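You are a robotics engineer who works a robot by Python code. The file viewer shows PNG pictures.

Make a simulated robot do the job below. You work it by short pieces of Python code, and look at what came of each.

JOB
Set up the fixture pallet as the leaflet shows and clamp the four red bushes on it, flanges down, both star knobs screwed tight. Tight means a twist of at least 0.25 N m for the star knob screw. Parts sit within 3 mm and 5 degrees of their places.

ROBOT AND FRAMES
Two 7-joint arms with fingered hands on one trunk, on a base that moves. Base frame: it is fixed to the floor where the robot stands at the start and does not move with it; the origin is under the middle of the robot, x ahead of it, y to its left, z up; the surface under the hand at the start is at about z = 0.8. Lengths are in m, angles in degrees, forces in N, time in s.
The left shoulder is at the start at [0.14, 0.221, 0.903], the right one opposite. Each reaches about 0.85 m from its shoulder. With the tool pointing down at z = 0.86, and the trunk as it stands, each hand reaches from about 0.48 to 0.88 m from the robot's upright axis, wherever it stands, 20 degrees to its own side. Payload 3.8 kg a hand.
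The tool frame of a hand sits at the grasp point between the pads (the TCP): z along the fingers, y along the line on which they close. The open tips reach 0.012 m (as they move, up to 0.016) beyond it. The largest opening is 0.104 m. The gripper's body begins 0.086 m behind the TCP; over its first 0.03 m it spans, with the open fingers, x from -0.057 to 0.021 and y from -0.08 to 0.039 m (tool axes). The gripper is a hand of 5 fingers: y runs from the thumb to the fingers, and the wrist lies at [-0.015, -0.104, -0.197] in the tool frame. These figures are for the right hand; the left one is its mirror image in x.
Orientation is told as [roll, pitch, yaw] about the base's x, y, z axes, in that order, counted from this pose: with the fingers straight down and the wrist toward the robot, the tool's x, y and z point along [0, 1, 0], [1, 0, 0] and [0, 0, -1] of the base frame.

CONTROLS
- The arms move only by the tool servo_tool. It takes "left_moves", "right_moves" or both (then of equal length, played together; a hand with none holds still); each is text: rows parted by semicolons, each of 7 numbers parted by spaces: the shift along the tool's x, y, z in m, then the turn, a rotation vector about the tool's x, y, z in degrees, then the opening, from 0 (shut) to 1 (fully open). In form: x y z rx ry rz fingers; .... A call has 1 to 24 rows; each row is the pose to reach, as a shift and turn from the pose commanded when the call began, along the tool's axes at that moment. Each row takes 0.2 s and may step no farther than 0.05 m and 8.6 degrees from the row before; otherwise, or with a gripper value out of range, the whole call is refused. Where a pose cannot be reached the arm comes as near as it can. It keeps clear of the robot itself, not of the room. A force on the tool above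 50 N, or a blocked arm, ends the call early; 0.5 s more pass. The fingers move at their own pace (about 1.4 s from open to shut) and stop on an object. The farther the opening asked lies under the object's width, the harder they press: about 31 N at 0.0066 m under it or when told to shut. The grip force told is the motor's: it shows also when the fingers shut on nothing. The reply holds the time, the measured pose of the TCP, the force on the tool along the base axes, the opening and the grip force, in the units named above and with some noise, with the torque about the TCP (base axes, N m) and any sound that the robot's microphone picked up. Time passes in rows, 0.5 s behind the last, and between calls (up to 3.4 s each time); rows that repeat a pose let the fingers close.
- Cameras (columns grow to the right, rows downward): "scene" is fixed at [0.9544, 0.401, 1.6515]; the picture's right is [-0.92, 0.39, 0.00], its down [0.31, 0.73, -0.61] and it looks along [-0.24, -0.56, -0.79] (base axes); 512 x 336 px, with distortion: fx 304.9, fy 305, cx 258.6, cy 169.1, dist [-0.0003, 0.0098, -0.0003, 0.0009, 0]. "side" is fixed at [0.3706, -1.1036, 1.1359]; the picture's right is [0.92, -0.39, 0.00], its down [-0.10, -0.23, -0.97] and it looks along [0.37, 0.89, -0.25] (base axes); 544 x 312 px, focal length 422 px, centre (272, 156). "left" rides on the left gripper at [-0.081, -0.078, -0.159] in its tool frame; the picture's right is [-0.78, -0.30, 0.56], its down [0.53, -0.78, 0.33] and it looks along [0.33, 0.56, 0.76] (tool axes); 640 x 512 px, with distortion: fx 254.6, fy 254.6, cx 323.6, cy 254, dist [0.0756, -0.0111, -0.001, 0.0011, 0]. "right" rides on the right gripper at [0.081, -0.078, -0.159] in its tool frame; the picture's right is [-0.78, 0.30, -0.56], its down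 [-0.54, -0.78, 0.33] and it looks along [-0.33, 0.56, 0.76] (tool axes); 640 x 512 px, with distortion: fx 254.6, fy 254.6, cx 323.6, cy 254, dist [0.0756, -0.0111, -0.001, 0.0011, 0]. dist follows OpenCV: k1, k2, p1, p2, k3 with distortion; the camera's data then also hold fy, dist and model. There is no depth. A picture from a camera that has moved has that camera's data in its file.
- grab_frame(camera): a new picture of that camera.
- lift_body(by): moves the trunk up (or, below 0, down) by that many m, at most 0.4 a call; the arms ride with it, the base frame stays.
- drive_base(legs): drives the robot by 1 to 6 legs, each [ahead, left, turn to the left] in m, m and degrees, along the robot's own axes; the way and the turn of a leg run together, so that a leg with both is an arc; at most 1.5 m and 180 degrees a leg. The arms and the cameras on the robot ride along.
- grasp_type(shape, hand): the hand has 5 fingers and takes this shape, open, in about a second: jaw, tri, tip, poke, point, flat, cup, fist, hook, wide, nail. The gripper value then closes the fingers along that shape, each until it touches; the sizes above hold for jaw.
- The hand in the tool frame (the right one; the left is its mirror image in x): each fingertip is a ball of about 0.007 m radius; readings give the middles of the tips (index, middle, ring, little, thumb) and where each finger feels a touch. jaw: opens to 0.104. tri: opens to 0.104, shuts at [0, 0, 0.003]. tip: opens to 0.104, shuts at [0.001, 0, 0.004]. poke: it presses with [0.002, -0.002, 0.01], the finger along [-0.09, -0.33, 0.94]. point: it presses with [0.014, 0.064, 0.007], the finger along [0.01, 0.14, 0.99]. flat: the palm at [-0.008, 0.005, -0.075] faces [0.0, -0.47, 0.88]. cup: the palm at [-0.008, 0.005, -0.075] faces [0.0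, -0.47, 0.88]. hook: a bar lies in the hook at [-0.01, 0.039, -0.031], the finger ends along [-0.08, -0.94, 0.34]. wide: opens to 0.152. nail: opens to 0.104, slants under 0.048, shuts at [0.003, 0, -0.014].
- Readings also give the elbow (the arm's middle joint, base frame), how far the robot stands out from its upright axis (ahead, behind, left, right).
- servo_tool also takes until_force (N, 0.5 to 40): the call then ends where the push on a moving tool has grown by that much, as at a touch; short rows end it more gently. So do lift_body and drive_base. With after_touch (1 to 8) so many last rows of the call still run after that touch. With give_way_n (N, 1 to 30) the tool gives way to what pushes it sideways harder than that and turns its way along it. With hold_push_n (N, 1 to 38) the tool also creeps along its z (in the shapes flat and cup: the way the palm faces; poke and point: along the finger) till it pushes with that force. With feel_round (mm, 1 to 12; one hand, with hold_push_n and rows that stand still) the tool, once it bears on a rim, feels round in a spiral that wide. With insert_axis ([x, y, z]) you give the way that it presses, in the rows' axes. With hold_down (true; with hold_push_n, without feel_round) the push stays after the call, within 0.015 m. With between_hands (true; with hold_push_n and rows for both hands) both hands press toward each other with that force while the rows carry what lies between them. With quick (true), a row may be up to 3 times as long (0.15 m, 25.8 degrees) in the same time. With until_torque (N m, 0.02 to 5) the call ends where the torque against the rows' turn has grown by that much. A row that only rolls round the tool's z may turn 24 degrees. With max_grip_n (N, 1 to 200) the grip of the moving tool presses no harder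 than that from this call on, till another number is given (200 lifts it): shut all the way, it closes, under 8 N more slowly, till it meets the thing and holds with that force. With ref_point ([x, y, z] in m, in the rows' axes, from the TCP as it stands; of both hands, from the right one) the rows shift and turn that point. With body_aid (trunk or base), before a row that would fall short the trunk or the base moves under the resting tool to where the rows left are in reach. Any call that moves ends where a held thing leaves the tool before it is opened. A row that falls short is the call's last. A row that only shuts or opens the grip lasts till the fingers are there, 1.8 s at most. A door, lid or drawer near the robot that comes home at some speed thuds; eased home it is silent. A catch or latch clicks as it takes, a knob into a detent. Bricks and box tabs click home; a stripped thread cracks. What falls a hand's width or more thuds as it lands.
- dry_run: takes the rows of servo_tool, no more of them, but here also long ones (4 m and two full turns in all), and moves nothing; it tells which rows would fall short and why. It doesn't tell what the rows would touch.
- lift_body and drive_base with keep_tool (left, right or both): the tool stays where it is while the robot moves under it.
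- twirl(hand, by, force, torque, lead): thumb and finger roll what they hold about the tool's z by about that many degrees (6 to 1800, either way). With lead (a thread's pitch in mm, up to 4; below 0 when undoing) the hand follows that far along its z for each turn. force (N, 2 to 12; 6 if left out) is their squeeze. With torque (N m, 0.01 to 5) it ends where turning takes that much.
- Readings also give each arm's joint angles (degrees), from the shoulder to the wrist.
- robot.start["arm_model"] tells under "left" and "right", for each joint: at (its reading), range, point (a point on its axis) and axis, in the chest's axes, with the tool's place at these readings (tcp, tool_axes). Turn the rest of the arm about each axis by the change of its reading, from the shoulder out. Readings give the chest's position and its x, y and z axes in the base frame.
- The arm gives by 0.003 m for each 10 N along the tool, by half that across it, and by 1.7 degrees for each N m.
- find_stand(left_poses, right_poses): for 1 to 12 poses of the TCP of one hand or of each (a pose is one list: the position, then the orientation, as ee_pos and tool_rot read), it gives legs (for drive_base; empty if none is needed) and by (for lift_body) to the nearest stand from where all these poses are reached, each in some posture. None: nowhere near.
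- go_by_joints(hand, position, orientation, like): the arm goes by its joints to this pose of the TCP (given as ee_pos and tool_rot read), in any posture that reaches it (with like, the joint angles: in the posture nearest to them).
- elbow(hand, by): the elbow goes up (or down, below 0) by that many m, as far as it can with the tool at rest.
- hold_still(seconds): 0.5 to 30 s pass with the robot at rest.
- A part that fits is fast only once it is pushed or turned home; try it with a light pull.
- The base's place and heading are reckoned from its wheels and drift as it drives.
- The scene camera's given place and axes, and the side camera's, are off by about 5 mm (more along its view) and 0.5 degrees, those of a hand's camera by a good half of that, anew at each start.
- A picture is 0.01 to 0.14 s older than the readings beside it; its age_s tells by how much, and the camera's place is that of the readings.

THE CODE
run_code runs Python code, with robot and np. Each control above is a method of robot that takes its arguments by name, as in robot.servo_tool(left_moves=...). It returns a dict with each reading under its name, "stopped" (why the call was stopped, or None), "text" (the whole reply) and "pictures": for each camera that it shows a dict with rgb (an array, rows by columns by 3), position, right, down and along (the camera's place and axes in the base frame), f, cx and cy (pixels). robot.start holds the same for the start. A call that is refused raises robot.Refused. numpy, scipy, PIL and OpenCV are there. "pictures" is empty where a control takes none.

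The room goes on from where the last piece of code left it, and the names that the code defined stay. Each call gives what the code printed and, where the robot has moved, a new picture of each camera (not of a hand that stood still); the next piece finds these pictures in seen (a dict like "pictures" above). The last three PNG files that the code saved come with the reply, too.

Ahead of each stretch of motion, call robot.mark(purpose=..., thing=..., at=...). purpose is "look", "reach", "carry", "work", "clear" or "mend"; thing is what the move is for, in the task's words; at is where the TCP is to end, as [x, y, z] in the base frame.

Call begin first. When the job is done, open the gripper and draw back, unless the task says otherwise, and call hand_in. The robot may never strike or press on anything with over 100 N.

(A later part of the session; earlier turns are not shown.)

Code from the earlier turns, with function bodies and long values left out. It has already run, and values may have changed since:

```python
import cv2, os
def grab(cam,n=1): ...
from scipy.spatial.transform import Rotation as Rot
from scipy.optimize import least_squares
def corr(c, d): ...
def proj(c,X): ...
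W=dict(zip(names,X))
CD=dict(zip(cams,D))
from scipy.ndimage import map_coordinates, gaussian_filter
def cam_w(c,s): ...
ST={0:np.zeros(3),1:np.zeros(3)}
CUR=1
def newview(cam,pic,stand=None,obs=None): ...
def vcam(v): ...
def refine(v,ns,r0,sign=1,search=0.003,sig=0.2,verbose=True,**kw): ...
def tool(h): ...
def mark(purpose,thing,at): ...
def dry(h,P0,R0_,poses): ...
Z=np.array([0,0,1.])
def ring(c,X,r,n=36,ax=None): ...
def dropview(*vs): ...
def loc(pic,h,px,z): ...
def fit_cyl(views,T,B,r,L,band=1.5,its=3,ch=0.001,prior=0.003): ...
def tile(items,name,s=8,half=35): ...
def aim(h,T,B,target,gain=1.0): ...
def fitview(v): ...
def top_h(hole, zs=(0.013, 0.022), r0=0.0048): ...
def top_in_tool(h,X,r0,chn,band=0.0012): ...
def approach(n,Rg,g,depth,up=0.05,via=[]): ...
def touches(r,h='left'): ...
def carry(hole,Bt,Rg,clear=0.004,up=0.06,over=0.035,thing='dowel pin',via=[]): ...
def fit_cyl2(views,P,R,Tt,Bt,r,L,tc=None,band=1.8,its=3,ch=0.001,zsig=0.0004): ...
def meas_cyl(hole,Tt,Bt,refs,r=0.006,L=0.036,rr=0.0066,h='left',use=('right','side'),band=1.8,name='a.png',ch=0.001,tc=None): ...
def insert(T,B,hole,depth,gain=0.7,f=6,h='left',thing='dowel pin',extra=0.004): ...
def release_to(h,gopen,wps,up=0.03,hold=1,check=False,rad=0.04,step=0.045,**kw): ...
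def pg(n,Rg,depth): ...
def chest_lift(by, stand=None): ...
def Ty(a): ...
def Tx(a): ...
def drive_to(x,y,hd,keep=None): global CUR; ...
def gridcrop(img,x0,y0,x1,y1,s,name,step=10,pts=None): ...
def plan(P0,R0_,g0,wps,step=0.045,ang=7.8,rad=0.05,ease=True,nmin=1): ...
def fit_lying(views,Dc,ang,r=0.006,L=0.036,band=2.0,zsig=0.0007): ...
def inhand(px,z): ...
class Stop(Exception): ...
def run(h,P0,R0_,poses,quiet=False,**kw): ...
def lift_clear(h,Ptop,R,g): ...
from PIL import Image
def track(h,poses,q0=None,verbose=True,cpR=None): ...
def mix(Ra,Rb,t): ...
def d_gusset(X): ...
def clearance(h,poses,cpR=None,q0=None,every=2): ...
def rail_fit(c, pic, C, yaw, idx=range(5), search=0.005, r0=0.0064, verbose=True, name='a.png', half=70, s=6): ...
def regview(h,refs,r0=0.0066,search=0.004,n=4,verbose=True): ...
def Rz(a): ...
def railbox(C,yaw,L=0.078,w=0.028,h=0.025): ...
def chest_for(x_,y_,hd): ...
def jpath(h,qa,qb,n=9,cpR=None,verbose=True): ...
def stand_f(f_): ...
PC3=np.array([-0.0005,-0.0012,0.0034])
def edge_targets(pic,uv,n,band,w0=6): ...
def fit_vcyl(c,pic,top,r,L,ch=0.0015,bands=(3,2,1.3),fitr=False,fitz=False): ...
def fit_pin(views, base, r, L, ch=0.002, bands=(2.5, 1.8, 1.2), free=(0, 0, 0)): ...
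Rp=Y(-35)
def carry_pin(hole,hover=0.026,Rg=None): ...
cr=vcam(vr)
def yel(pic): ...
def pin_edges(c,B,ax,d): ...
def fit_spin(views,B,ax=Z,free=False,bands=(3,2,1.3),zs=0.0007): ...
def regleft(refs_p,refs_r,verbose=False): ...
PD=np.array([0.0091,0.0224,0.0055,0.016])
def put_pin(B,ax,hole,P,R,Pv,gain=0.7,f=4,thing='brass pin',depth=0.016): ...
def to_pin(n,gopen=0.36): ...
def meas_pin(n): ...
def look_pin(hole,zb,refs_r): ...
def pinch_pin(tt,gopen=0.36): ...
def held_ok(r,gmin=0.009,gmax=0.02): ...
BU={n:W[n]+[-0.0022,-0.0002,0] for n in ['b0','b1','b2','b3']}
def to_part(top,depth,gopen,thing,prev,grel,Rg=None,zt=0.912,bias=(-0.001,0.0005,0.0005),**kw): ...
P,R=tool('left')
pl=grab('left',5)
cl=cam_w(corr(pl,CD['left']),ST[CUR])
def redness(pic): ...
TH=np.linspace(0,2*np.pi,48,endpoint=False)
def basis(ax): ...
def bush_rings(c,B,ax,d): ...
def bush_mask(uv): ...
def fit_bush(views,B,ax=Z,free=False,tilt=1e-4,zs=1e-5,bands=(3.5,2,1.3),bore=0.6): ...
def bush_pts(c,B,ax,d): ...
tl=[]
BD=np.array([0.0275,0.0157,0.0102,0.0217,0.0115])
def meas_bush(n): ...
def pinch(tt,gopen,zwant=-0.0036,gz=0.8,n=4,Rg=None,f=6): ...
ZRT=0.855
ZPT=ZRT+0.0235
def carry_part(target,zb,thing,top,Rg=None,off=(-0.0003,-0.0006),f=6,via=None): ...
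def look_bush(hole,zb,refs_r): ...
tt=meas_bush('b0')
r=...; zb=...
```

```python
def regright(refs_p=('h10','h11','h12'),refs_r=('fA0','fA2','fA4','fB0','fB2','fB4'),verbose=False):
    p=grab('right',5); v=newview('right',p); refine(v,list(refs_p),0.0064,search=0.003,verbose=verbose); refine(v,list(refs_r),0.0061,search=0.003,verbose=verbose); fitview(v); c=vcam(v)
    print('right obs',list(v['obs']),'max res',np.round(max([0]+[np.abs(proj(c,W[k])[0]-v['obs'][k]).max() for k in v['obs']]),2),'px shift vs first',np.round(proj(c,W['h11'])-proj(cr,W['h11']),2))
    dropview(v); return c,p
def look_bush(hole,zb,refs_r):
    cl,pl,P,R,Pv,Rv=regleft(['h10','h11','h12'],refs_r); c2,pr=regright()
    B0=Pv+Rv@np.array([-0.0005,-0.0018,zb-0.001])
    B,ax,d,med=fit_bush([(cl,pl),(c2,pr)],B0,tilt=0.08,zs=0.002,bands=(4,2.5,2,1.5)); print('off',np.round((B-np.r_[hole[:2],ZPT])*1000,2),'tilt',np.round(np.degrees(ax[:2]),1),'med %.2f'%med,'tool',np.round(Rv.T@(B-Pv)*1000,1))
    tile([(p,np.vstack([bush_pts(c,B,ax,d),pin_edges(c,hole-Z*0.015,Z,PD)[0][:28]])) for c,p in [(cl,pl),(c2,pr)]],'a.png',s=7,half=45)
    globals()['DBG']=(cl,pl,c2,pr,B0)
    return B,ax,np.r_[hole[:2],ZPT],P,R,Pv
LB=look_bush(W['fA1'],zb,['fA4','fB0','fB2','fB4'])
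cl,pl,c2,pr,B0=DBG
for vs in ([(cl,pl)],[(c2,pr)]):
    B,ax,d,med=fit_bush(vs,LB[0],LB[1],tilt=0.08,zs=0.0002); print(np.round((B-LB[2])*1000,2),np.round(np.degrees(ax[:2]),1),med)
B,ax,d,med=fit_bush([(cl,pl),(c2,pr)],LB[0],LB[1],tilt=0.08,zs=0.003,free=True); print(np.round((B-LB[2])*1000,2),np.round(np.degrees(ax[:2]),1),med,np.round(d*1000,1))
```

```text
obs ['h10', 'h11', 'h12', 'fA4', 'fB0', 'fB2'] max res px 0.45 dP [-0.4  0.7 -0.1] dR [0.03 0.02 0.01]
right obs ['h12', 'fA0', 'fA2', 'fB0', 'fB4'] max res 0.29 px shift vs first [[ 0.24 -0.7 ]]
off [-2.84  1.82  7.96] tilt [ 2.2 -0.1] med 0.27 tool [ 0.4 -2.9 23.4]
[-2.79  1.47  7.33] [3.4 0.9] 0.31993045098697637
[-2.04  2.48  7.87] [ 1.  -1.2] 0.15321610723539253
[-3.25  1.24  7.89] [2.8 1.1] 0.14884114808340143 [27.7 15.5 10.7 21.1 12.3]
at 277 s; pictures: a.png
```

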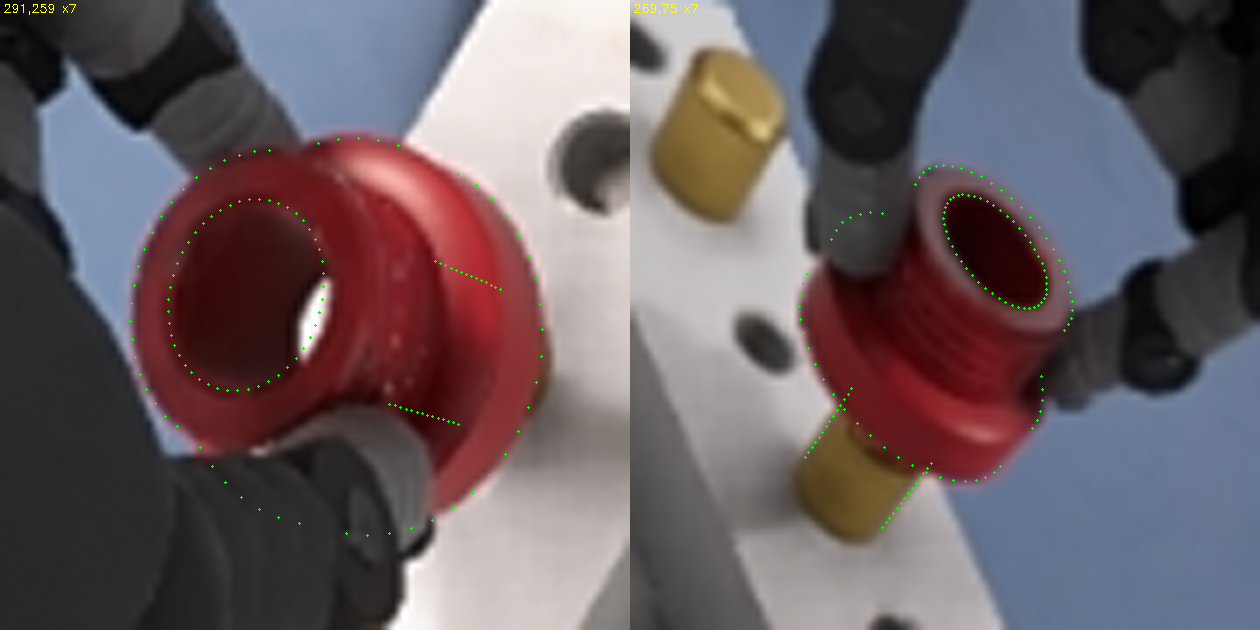

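```python
BD=np.array([0.0276,0.0156,0.0105,0.0214,0.012])
def put_bush(B,ax,hole,P,R,Pv,gain=0.7,f=4,thing='red bush',depth=0.0235):
    dR=Rot.from_rotvec(gain*Rot.align_vectors([Z],[ax])[0].as_rotvec()).as_matrix()
    Pn=(P-Pv)+hole+dR@(Pv-B); Rn=dR@R; z0=B[2]-hole[2]
    mark('work',thing,Pn-Z*depth)
    zs=[max(z0*0.7,0.003),0.002,0.0,-0.002,-0.005]+list(-np.arange(0.009,depth,0.0045))+[-depth,-depth-0.003]
    r=run('left',P,R,[(Pn+Z*z,Rn,0) for z in zs],until_force=f)
    P2,R2=tool('left'); print('depth mm',np.round((Pn-P2)*1000,1)); return r,(Pn-P2)[2]
r,dep=put_bush(*LB)
c2,pr=regright()
tile([(pr,bush_pts(c2,np.r_[W['fA1'][:2],ZRT],Z,BD))],'a.png',s=8,half=40)
```

```text
t=280.5 stop=stopped in row 11 (left hand): the force on the tool changed by as much as was asked; the commanded pose now lies on the row's line, as far along as the tool got P=[ 0.6456 -0.2749  0.8781] rpy=[  0.9  -1.5 -34.9] F=[-1.0, 0.6, 1.6] T=[0.03, 0.02, 0.02] gap=0.0274 gf=6.0 q=[97.4, 17.2, -95.0, 96.5, 49.3, -74.5, 77.5] elb=[0.6225, 0.1251, 1.1054]
   | left_touch: [[-0.0003, 0.0147, 0.0037], -, -, -, [0.0001, -0.0174, 0.0026]]
   | left joints allow a turn about the tool's z of: [130.0, -100.0]
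   | stopped in row 11 (left hand): the force on the tool changed by as much as was asked; the commanded pose now lies on the row's line, as far along as the tool got
depth mm [ 0.6  0.6 24. ]
right obs ['fA0', 'fA4', 'fB0'] max res 0.19 px shift vs first [[ 0.53 -0.5 ]]
at 280 s; pictures: scene, left, side, a.png
```

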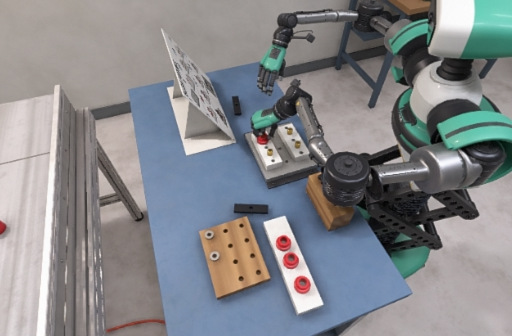

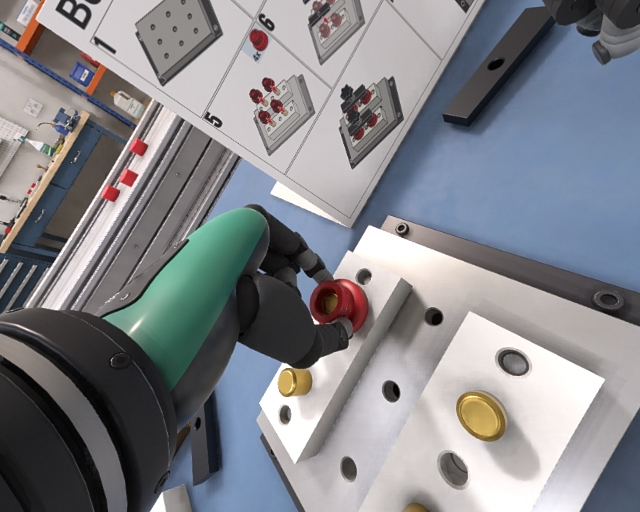

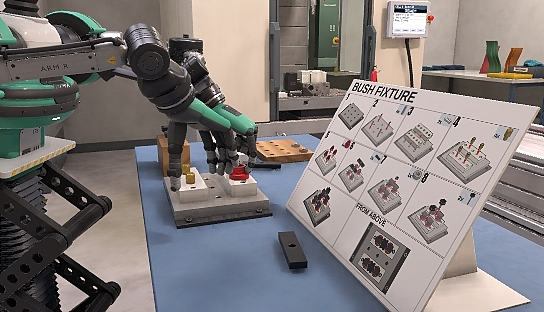

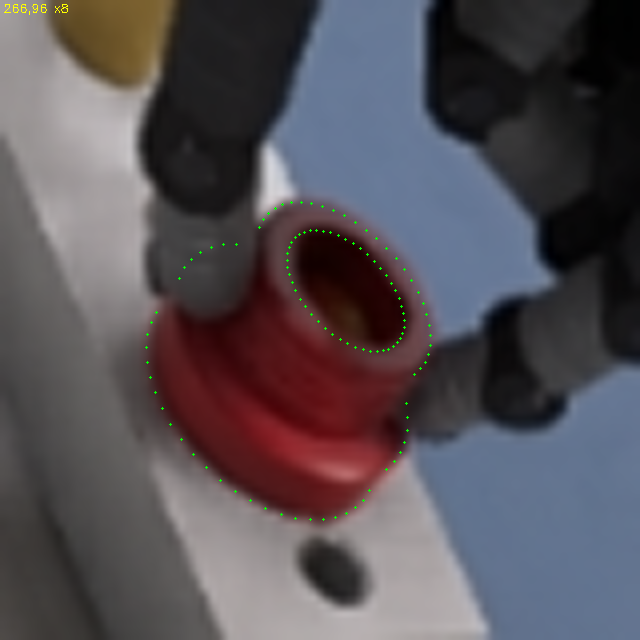

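```python
r=to_part(BU['b1']+[0.0013,-0.0003,0],0.007,0.56,'red bush','red bush',0.46,zt=0.915,bias=(0,0.0005,0.0008),max_grip_n=6)
tt=meas_bush('b1')
```

```text
t=285.4 stop=None P=[0.7481 0.1005 0.8525] rpy=[  0.    0.2 -35.1] F=[-0.2, -0.2, -0.3] T=[0.01, -0.03, 0.04] gap=0.0584 gf=0.1 q=[90.0, 89.4, -93.4, 124.9, 60.6, -47.7, 37.3] elb=[0.4917, 0.4475, 1.1157]
   | left joints allow a turn about the tool's z of: [200.0, -130.0]
b1 [0.7449 0.1    0.827 ] med 0.29 top in tool [-2.3 -2.4 -2.1]
at 285 s; pictures: scene, left, side, b.png
```

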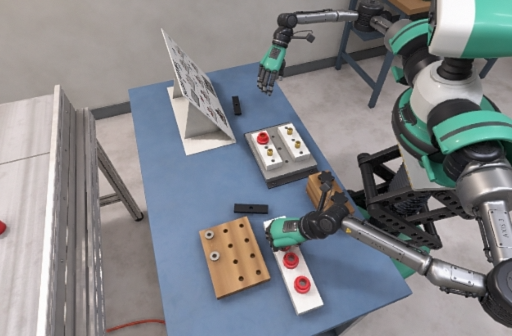

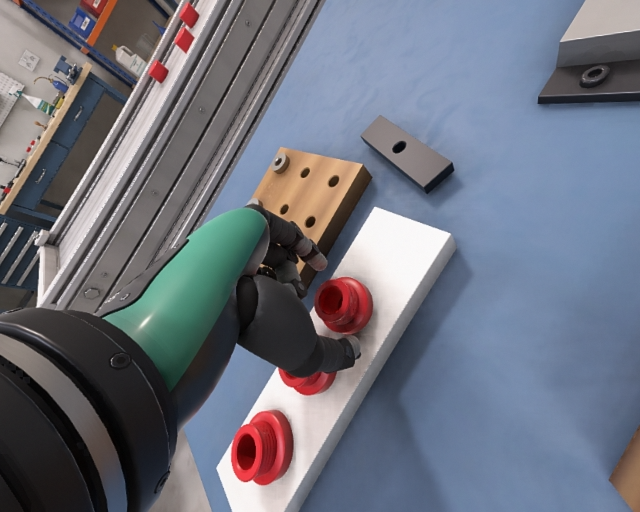

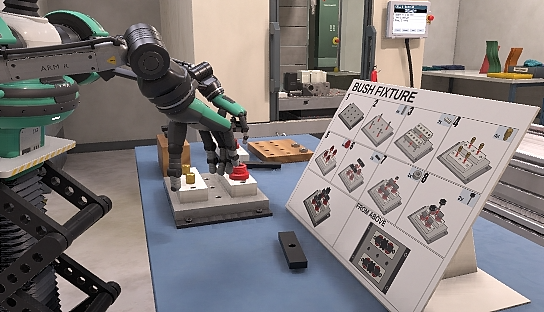

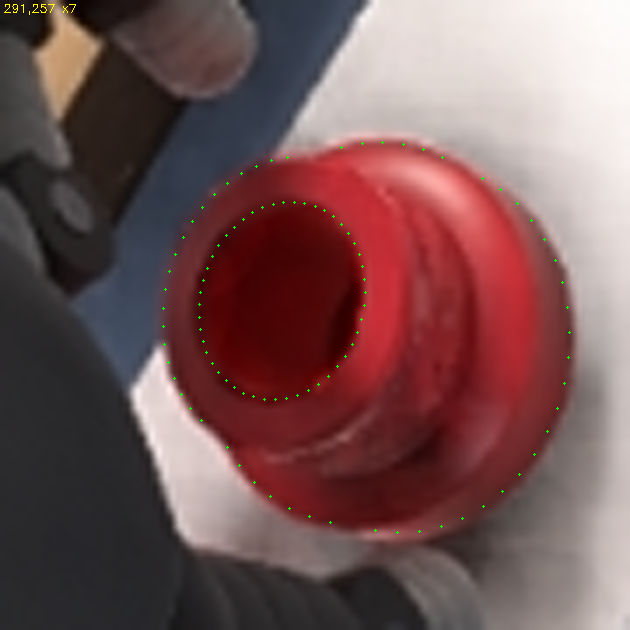

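```python
r=pinch(tt,0.56); print(r.get('left_touch'))
if held_ok(r,0.02,0.034):
    zb=tool('left')[0][2]-0.827
    r=carry_part(np.r_[W['fA3'][:2]+[0.002,-0.002],ZPT+0.006],zb,'red bush',0.925,off=(0,-0.0018))
    LB=look_bush(W['fA3'],zb,['fA0','fA2','fB0','fB2','fB4'])
```

```text
t=288.2 stop=None P=[0.7461 0.1008 0.8509] rpy=[  0.1  -0.  -35. ] F=[0.0, -0.1, 0.1] T=[0.01, -0.01, 0.05] gap=0.026 gf=6.0 q=[89.8, 89.6, -93.5, 125.3, 60.0, -47.6, 37.8] elb=[0.4929, 0.4458, 1.1151]
   | left_mean force: [-0.22, -0.06, 0.16]
   | left_touch: [[-0.0001, 0.0139, 0.0048], -, -, -, [0.0005, -0.0173, 0.0025]]
   | right_mean force: [-0.11, -0.24, 0.13]
   | left joints allow a turn about the tool's z of: [200.0, -130.0]
[ 0.4  1.  -0.4] [0.0002, 0.0184, 0.0036] [-0.0006, -0.0241, 0.003]
[[-0.0001, 0.0139, 0.0048], None, None, None, [0.0005, -0.0173, 0.0025]]
t=291.6 stop=None P=[ 0.653  -0.2059  0.9054] rpy=[  0.1  -0.3 -35.1] F=[-0.1, 0.2, 0.0] T=[-0.01, -0.02, 0.02] gap=0.0263 gf=6.3 q=[99.6, 30.7, -92.8, 109.9, 53.0, -76.1, 75.6] elb=[0.6332, 0.1921, 1.1191]
   | left_touch: [[-0.0005, 0.0143, 0.0044], -, -, -, [-0.0004, -0.0182, 0.0039]]
   | left joints allow a turn about the tool's z of: [200.0, -130.0]
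obs ['h10', 'h11', 'h12', 'fB0', 'fB2', 'fB4'] max res px 0.69 dP [-0.1 -0.9  1. ] dR [-0.02  0.   -0.01]
right obs ['h12', 'fA4', 'fB0', 'fB2', 'fB4'] max res 0.23 px shift vs first [[ 0.29 -0.61]]
off [ 0.6  -2.78  5.06] tilt [ 2.7 -0.7] med 0.25 tool [-1.9 -3.3 22.9]
at 292 s; pictures: scene, left, side, a.png
```

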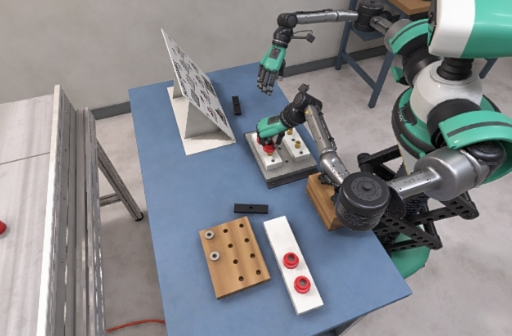

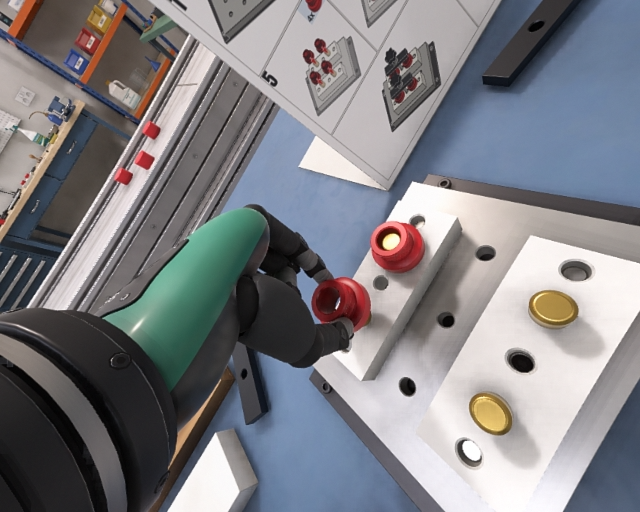

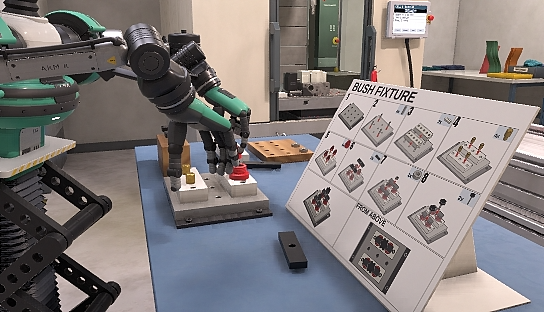

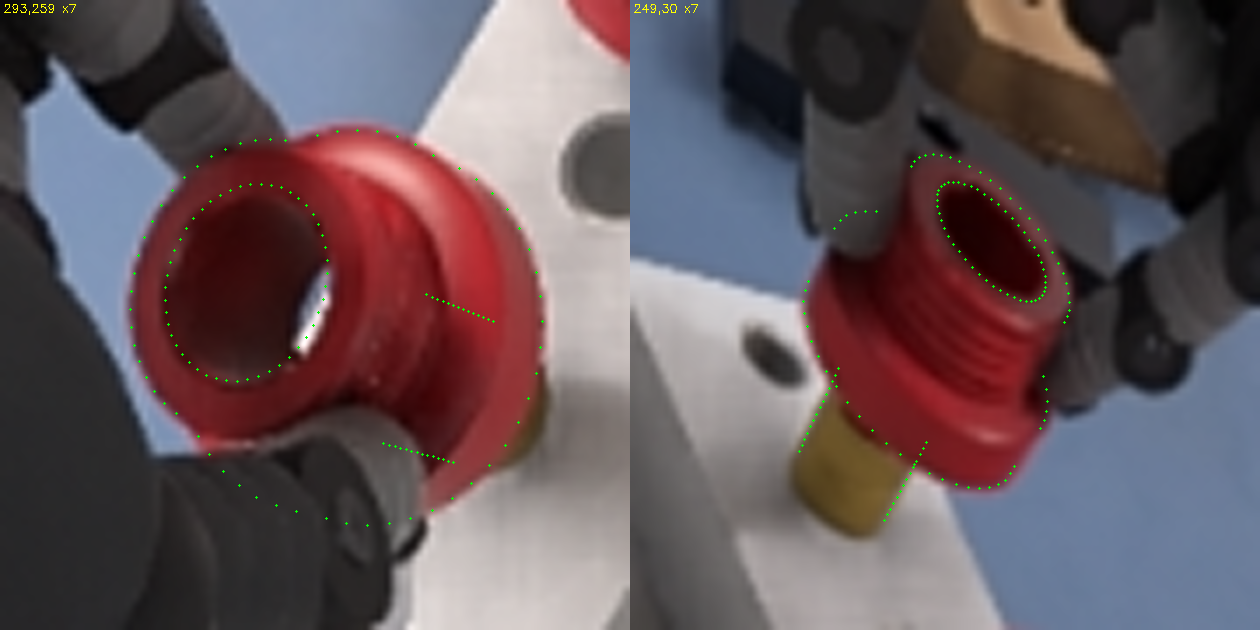

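```python
r,dep=put_bush(*LB)
if dep>0.021:
    P,R=tool('left'); txt=dry('left',P,R,plan(P,R,0.5,[(P+Z*0.035,R,0.5),(BU['b2']+Z*0.05,Rp,0.5),(BU['b2']-Z*0.004,Rp,0.5),(BU['b3']-Z*0.004,Rp,0.5)])); print(txt[:200])
    if 'every row' in txt:
        r=to_part(BU['b2']+[0.0013,-0.0003,0],0.007,0.56,'red bush','red bush',0.46,zt=0.915,bias=(-0.001,0.0,0.0),max_grip_n=6)
        tt=meas_bush('b2')
```

```text
t=294.2 stop=None P=[ 0.6491 -0.2046  0.8788] rpy=[  0.4  -2.  -35. ] F=[-0.2, 1.2, 1.7] T=[0.02, 0.03, 0.0] gap=0.0263 gf=5.8 q=[96.6, 31.0, -95.1, 111.3, 46.7, -74.7, 78.6] elb=[0.6314, 0.1941, 1.1067]
   | left_touch: [[0.0005, 0.0139, 0.0045], -, -, -, [-0.0001, -0.0179, 0.0041]]
   | left joints allow a turn about the tool's z of: [210.0, -120.0]
depth mm [ 2.6  1.7 21.7]
every row is in reach
left fingertips at the last pose, as now bent (base frame): [[0.766, 0.215, 0.847], [0.754, 0.233, 0.91], [0.762, 0.248, 0.917], [0.768, 0.259, 0.921], [0.732, 0.239, 0.848]]
t=298.9 stop=None P=[0.7527 0.1522 0.8518] rpy=[  0.5  -0.  -35.2] F=[0.6, 0.5, 0.2] T=[0.0, -0.04, 0.0] gap=0.057 gf=0.1 q=[92.4, 97.8, -95.5, 124.6, 67.2, -44.3, 26.2] elb=[0.4568, 0.4676, 1.1179]
   | left joints allow a turn about the tool's z of: [190.0, -140.0]
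b2 [0.75   0.1544 0.827 ] med 0.27 top in tool [ 0.3 -3.5 -2.8]
at 299 s; pictures: scene, left, side, b.png
```

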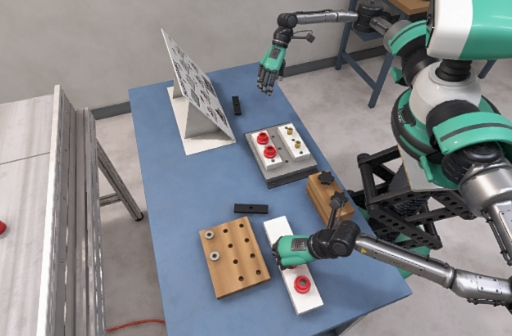

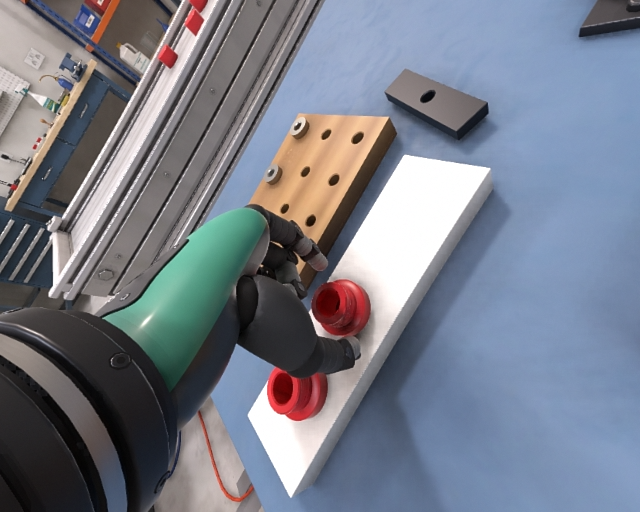

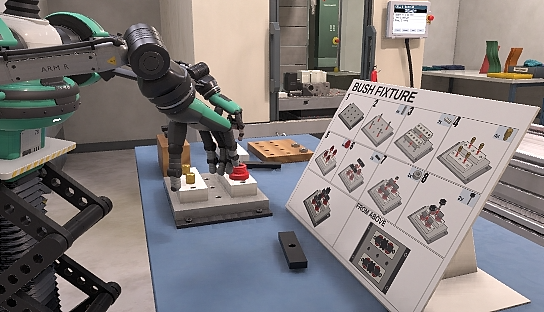

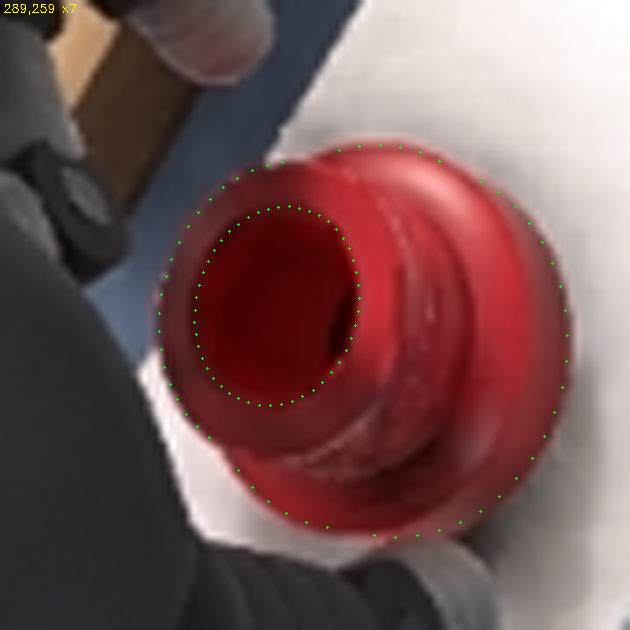

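```python
r=pinch(tt,0.56); print(r.get('left_touch'))
if held_ok(r,0.02,0.034):
    zb=tool('left')[0][2]-0.827
    r=carry_part(np.r_[W['fB1'][:2]+[0.001,-0.001],ZPT+0.007],zb,'red bush',0.925,off=(-0.0007,-0.003))
    LB=look_bush(W['fB1'],zb,['fA0','fB0','fB2','fB4'])
```

```text
t=301.5 stop=None P=[0.7501 0.1559 0.85  ] rpy=[ -0.   -0.1 -35.1] F=[0.0, 0.0, -0.3] T=[0.0, 0.02, 0.04] gap=0.0273 gf=6.1 q=[92.3, 98.7, -95.5, 124.7, 68.2, -43.7, 25.2] elb=[0.4535, 0.4666, 1.1181]
   | left_mean force: [0.09, -0.02, 0.26]
   | left_touch: [[-0.0004, 0.0146, 0.0043], -, -, -, [-0.0008, -0.0166, 0.0029]]
   | right_mean force: [-0.33, -0.15, -0.19]
   | left joints allow a turn about the tool's z of: [190.0, -140.0]
[-0.7  1.6 -1.2] [0.0001, 0.0202, 0.0042] [0.0004, -0.0212, 0.0032]
[[-0.0004, 0.0146, 0.0043], None, None, None, [-0.0008, -0.0166, 0.0029]]
t=305.8 stop=None P=[ 0.5436 -0.2692  0.9088] rpy=[  0.    0.1 -34.7] F=[0.2, -0.1, 0.1] T=[-0.01, 0.01, 0.01] gap=0.0247 gf=6.3 q=[101.4, 12.0, -93.3, 108.1, 53.6, -85.7, 90.0] elb=[0.6165, 0.1008, 1.1275]
   | left_touch: [[-0.0012, 0.0147, 0.0036], -, -, -, [-0.0008, -0.017, 0.0036]]
   | left joints allow a turn about the tool's z of: [200.0, -110.0]
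obs ['fB0', 'fB4'] max res px 0.47 dP [-0.   0.3 -0. ] dR [ 0.1   0.   -0.11]
right obs ['h12', 'fA0', 'fB0', 'fB4'] max res 0.24 px shift vs first [[ 0.27 -0.58]]
off [ 0.54 -5.07  6.24] tilt [1.5 0.3] med 0.29 tool [-2.5 -1.1 24.1]
at 306 s; pictures: scene, left, side, a.png
```

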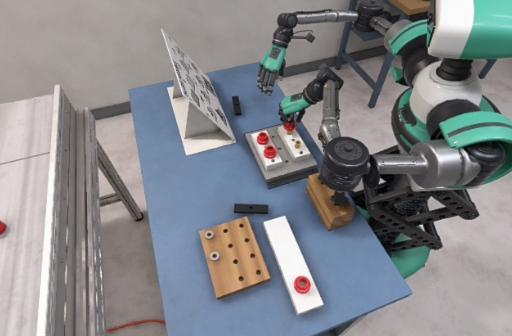

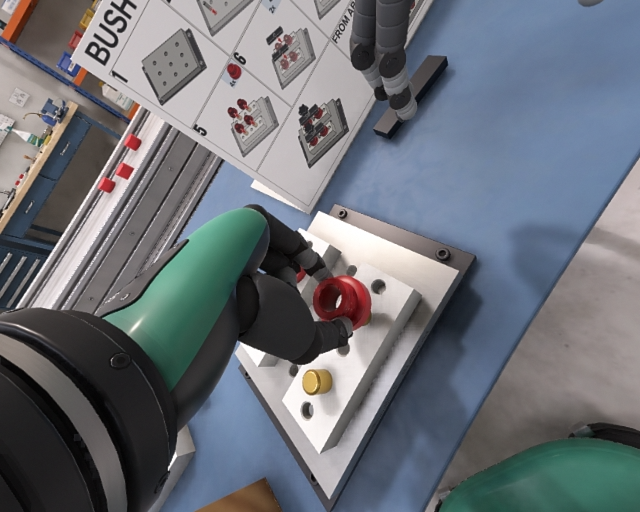

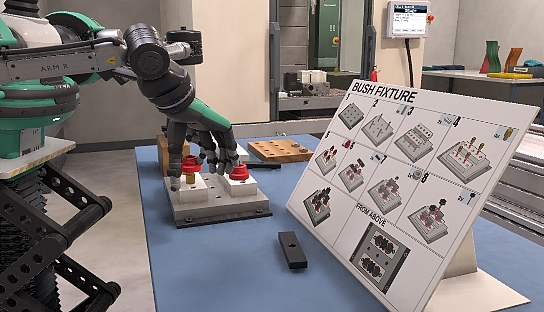

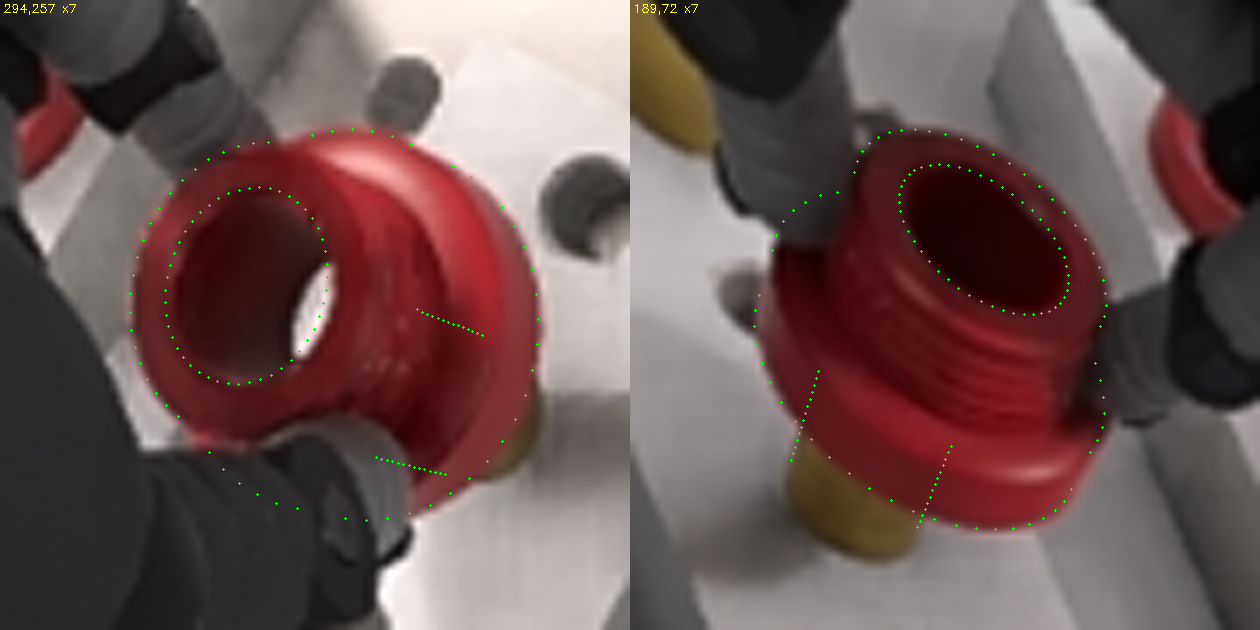

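```python
LBx=list(LB); LBx[2]=LB[2]+np.array([0,0.001,0])
r,dep=put_bush(*LBx)
if dep>0.021:
    r=to_part(BU['b3']+[0.0015,0.0005,0],0.007,0.56,'red bush','red bush',0.46,zt=0.917,bias=(-0.0015,0.0,0.0),max_grip_n=6)
    tt=meas_bush('b3')
```

```text
t=308.8 stop=stopped in row 11 (left hand): the force on the tool changed by as much as was asked; the commanded pose now lies on the row's line, as far along as the tool got P=[ 0.5436 -0.2635  0.8796] rpy=[  0.7  -0.4 -34.6] F=[0.0, 0.5, 1.7] T=[0.0, 0.0, 0.01] gap=0.022 gf=6.3 q=[98.8, 12.3, -96.2, 108.9, 49.2, -84.8, 91.8] elb=[0.6147, 0.1011, 1.1111]
   | left_touch: [[-0.0008, 0.0153, 0.004], -, -, -, [-0.0013, -0.0164, 0.0034]]
   | left joints allow a turn about the tool's z of: [220.0, -110.0]
   | stopped in row 11 (left hand): the force on the tool changed by as much as was asked; the commanded pose now lies on the row's line, as far along as the tool got
depth mm [-1.   0.3 23. ]
t=314.6 stop=None P=[0.7546 0.2228 0.8484] rpy=[  0.1  -0.3 -35.1] F=[0.2, -0.8, -0.2] T=[0.0, -0.02, 0.01] gap=0.0588 gf=0.2 q=[98.8, 107.5, -102.0, 121.0, 79.0, -41.5, 7.2] elb=[0.413, 0.484, 1.1153]
   | left joints allow a turn about the tool's z of: [180.0, -150.0]
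b3 [0.7517 0.2237 0.827 ] med 0.24 top in tool [-0.9 -2.9 -6.2]
at 315 s; pictures: scene, left, side, b.png
```

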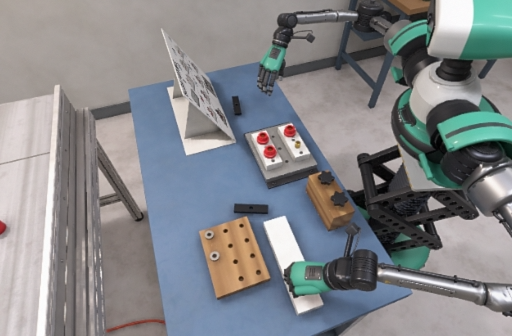

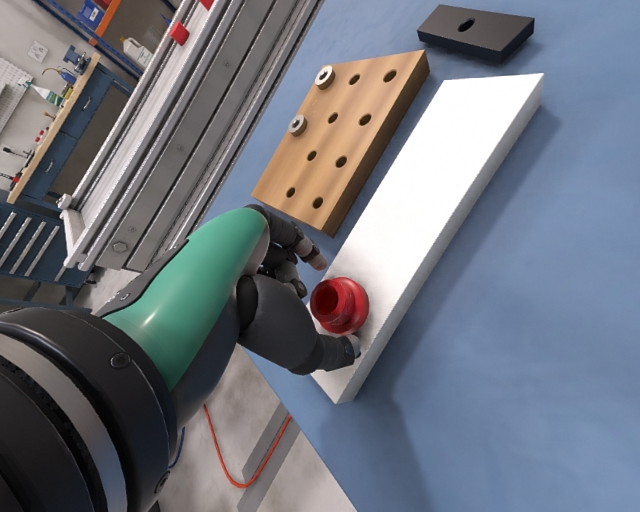

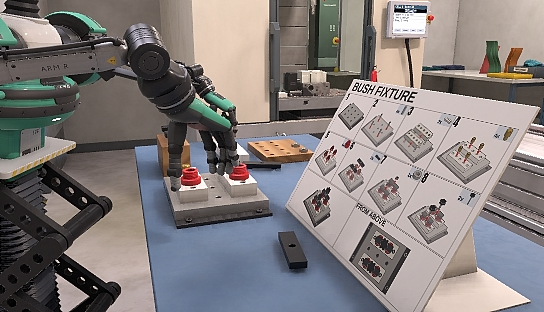

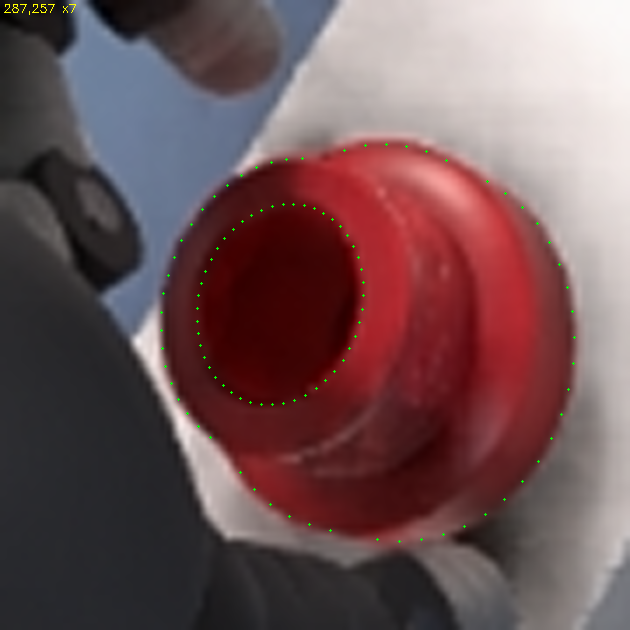

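```python
r=pinch(tt,0.56); print(r.get('left_touch'))
if held_ok(r,0.02,0.034):
    zb=tool('left')[0][2]-0.827
    r=carry_part(np.r_[W['fB3'][:2]+[0.001,0.0005],ZPT+0.007],zb,'red bush',0.927,off=(-0.0012,-0.002),via=[(np.array([0.69,-0.06,0.927]),Rp,0)])
    LB=look_bush(W['fB3'],zb,['fA0','fB0','fB2','fB4'])
```

```text
t=317.3 stop=None P=[0.7527 0.2234 0.8519] rpy=[ -0.1   0.3 -35.3] F=[-0.5, -0.9, -0.9] T=[0.01, -0.02, 0.03] gap=0.0266 gf=6.0 q=[98.8, 107.7, -101.5, 121.2, 79.6, -42.6, 7.0] elb=[0.4081, 0.4836, 1.1144]
   | left_mean force: [-0.12, 0.03, 0.06]
   | left_touch: [[0.0002, 0.0148, 0.0041], -, -, -, [0.0008, -0.0172, 0.0028]]
   | right_mean force: [0.16, -0.07, 0.37]
   | left joints allow a turn about the tool's z of: [180.0, -150.0]
[ 0.2 -0.1  1.4] [0.0005, 0.02, 0.0041] [0.0003, -0.0227, 0.0027]
[[0.0002, 0.0148, 0.0041], None, None, None, [0.0008, -0.0172, 0.0028]]
t=321.8 stop=None P=[ 0.5509 -0.1972  0.9097] rpy=[ -0.3  -0.  -34.6] F=[0.0, -0.3, 1.2] T=[-0.02, -0.02, 0.01] gap=0.0266 gf=5.9 q=[100.7, 25.6, -93.0, 123.3, 52.2, -87.1, 91.0] elb=[0.6303, 0.1659, 1.1225]
   | left_touch: [[0.0003, 0.0147, 0.004], -, -, -, [-0.0003, -0.017, 0.0027]]
   | left joints allow a turn about the tool's z of: [240.0, -120.0]
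obs ['fA0', 'fB0'] max res px 0.16 dP [ 0.8 -1.2  0.8] dR [-0.05 -0.06  0.01]
right obs ['h12', 'fA0', 'fA2', 'fB0'] max res 0.26 px shift vs first [[ 0.25 -0.67]]
off [ 4.56 -0.99  8.57] tilt [2.6 1.4] med 0.26 tool [-1.  -1.8 23.5]
at 322 s; pictures: scene, left, side, a.png
```

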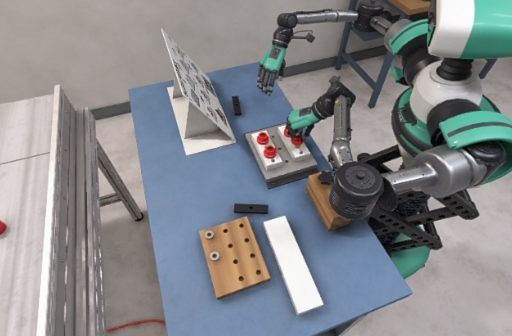

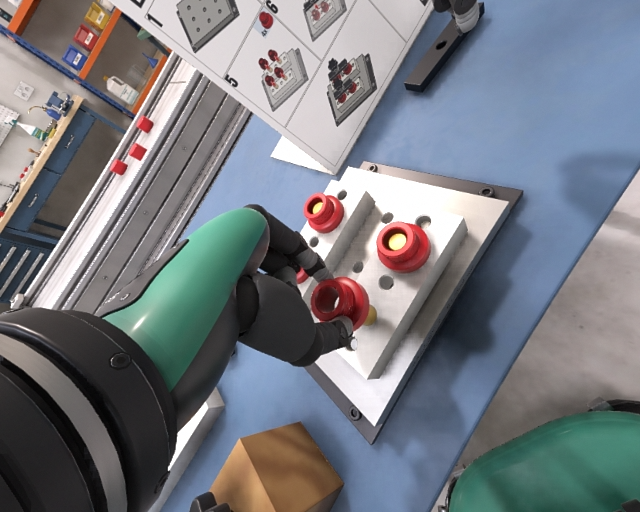

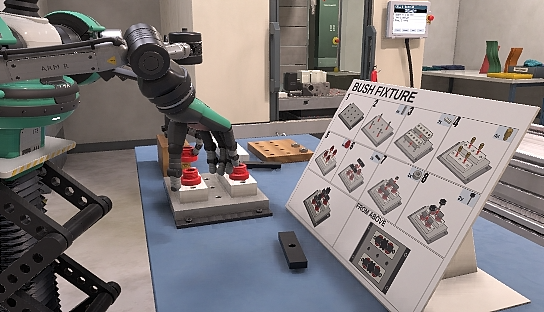

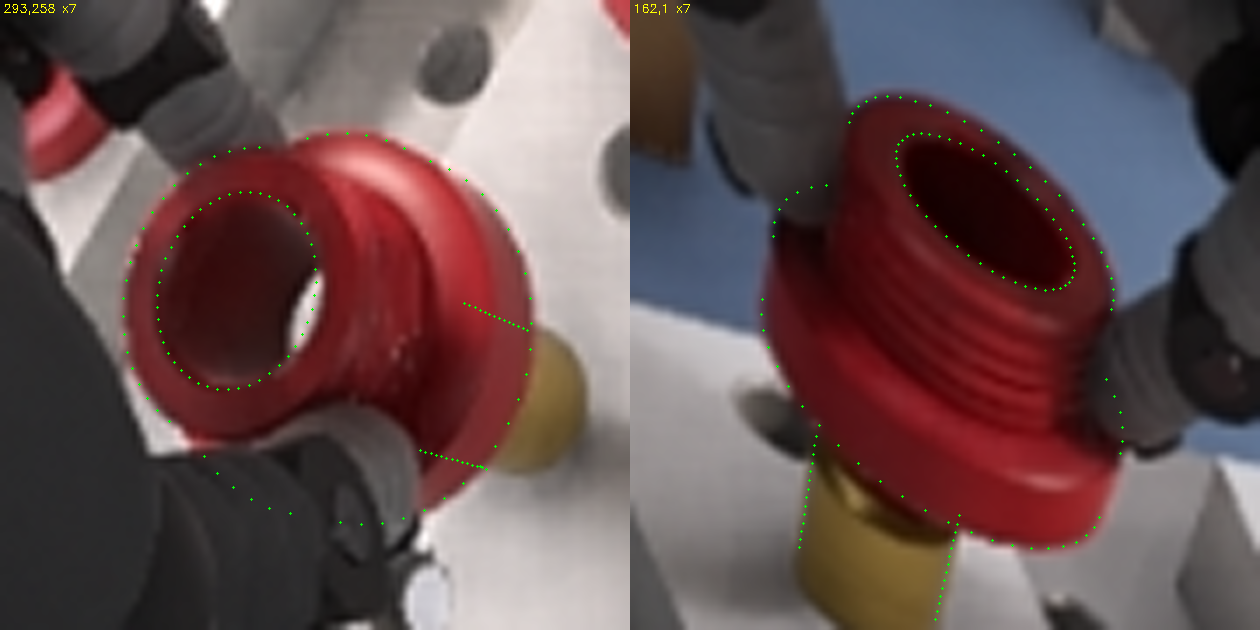

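```python
r,dep=put_bush(*LB)
c2,pr=regright()
tile([(pr,bush_pts(c2,np.r_[W[n][:2],ZRT],Z,BD)[::2]) for n in ['fA1','fA3','fB1','fB3']],'a.png',s=5,half=34)
psd=grab('side',8)
Image.fromarray(cv2.resize(psd['rgb'][100:305,285:540],None,fx=5,fy=5,interpolation=cv2.INTER_CUBIC)).save('b.png')
```

```text
t=324.8 stop=stopped in row 11 (left hand): the force on the tool changed by as much as was asked; the commanded pose now lies on the row's line, as far along as the tool got P=[ 0.5442 -0.1988  0.8795] rpy=[  1.7  -1.  -34.6] F=[0.8, 0.6, 0.7] T=[-0.02, -0.03, -0.03] gap=0.0271 gf=6.1 q=[98.8, 23.0, -97.5, 122.8, 47.1, -87.4, 93.9] elb=[0.6262, 0.1563, 1.1144]
   | left_touch: [[0.0003, 0.0156, 0.0032], -, -, -, [0.0002, -0.0157, 0.0032]]
   | left joints allow a turn about the tool's z of: [240.0, -90.0]
   | stopped in row 11 (left hand): the force on the tool changed by as much as was asked; the commanded pose now lies on the row's line, as far along as the tool got
depth mm [ 1.4  2.1 21.7]
right obs ['h12', 'fA0', 'fA2', 'fB0'] max res 0.31 px shift vs first [[ 0.33 -0.65]]
at 325 s; pictures: scene, left, side, a.png, b.png
```

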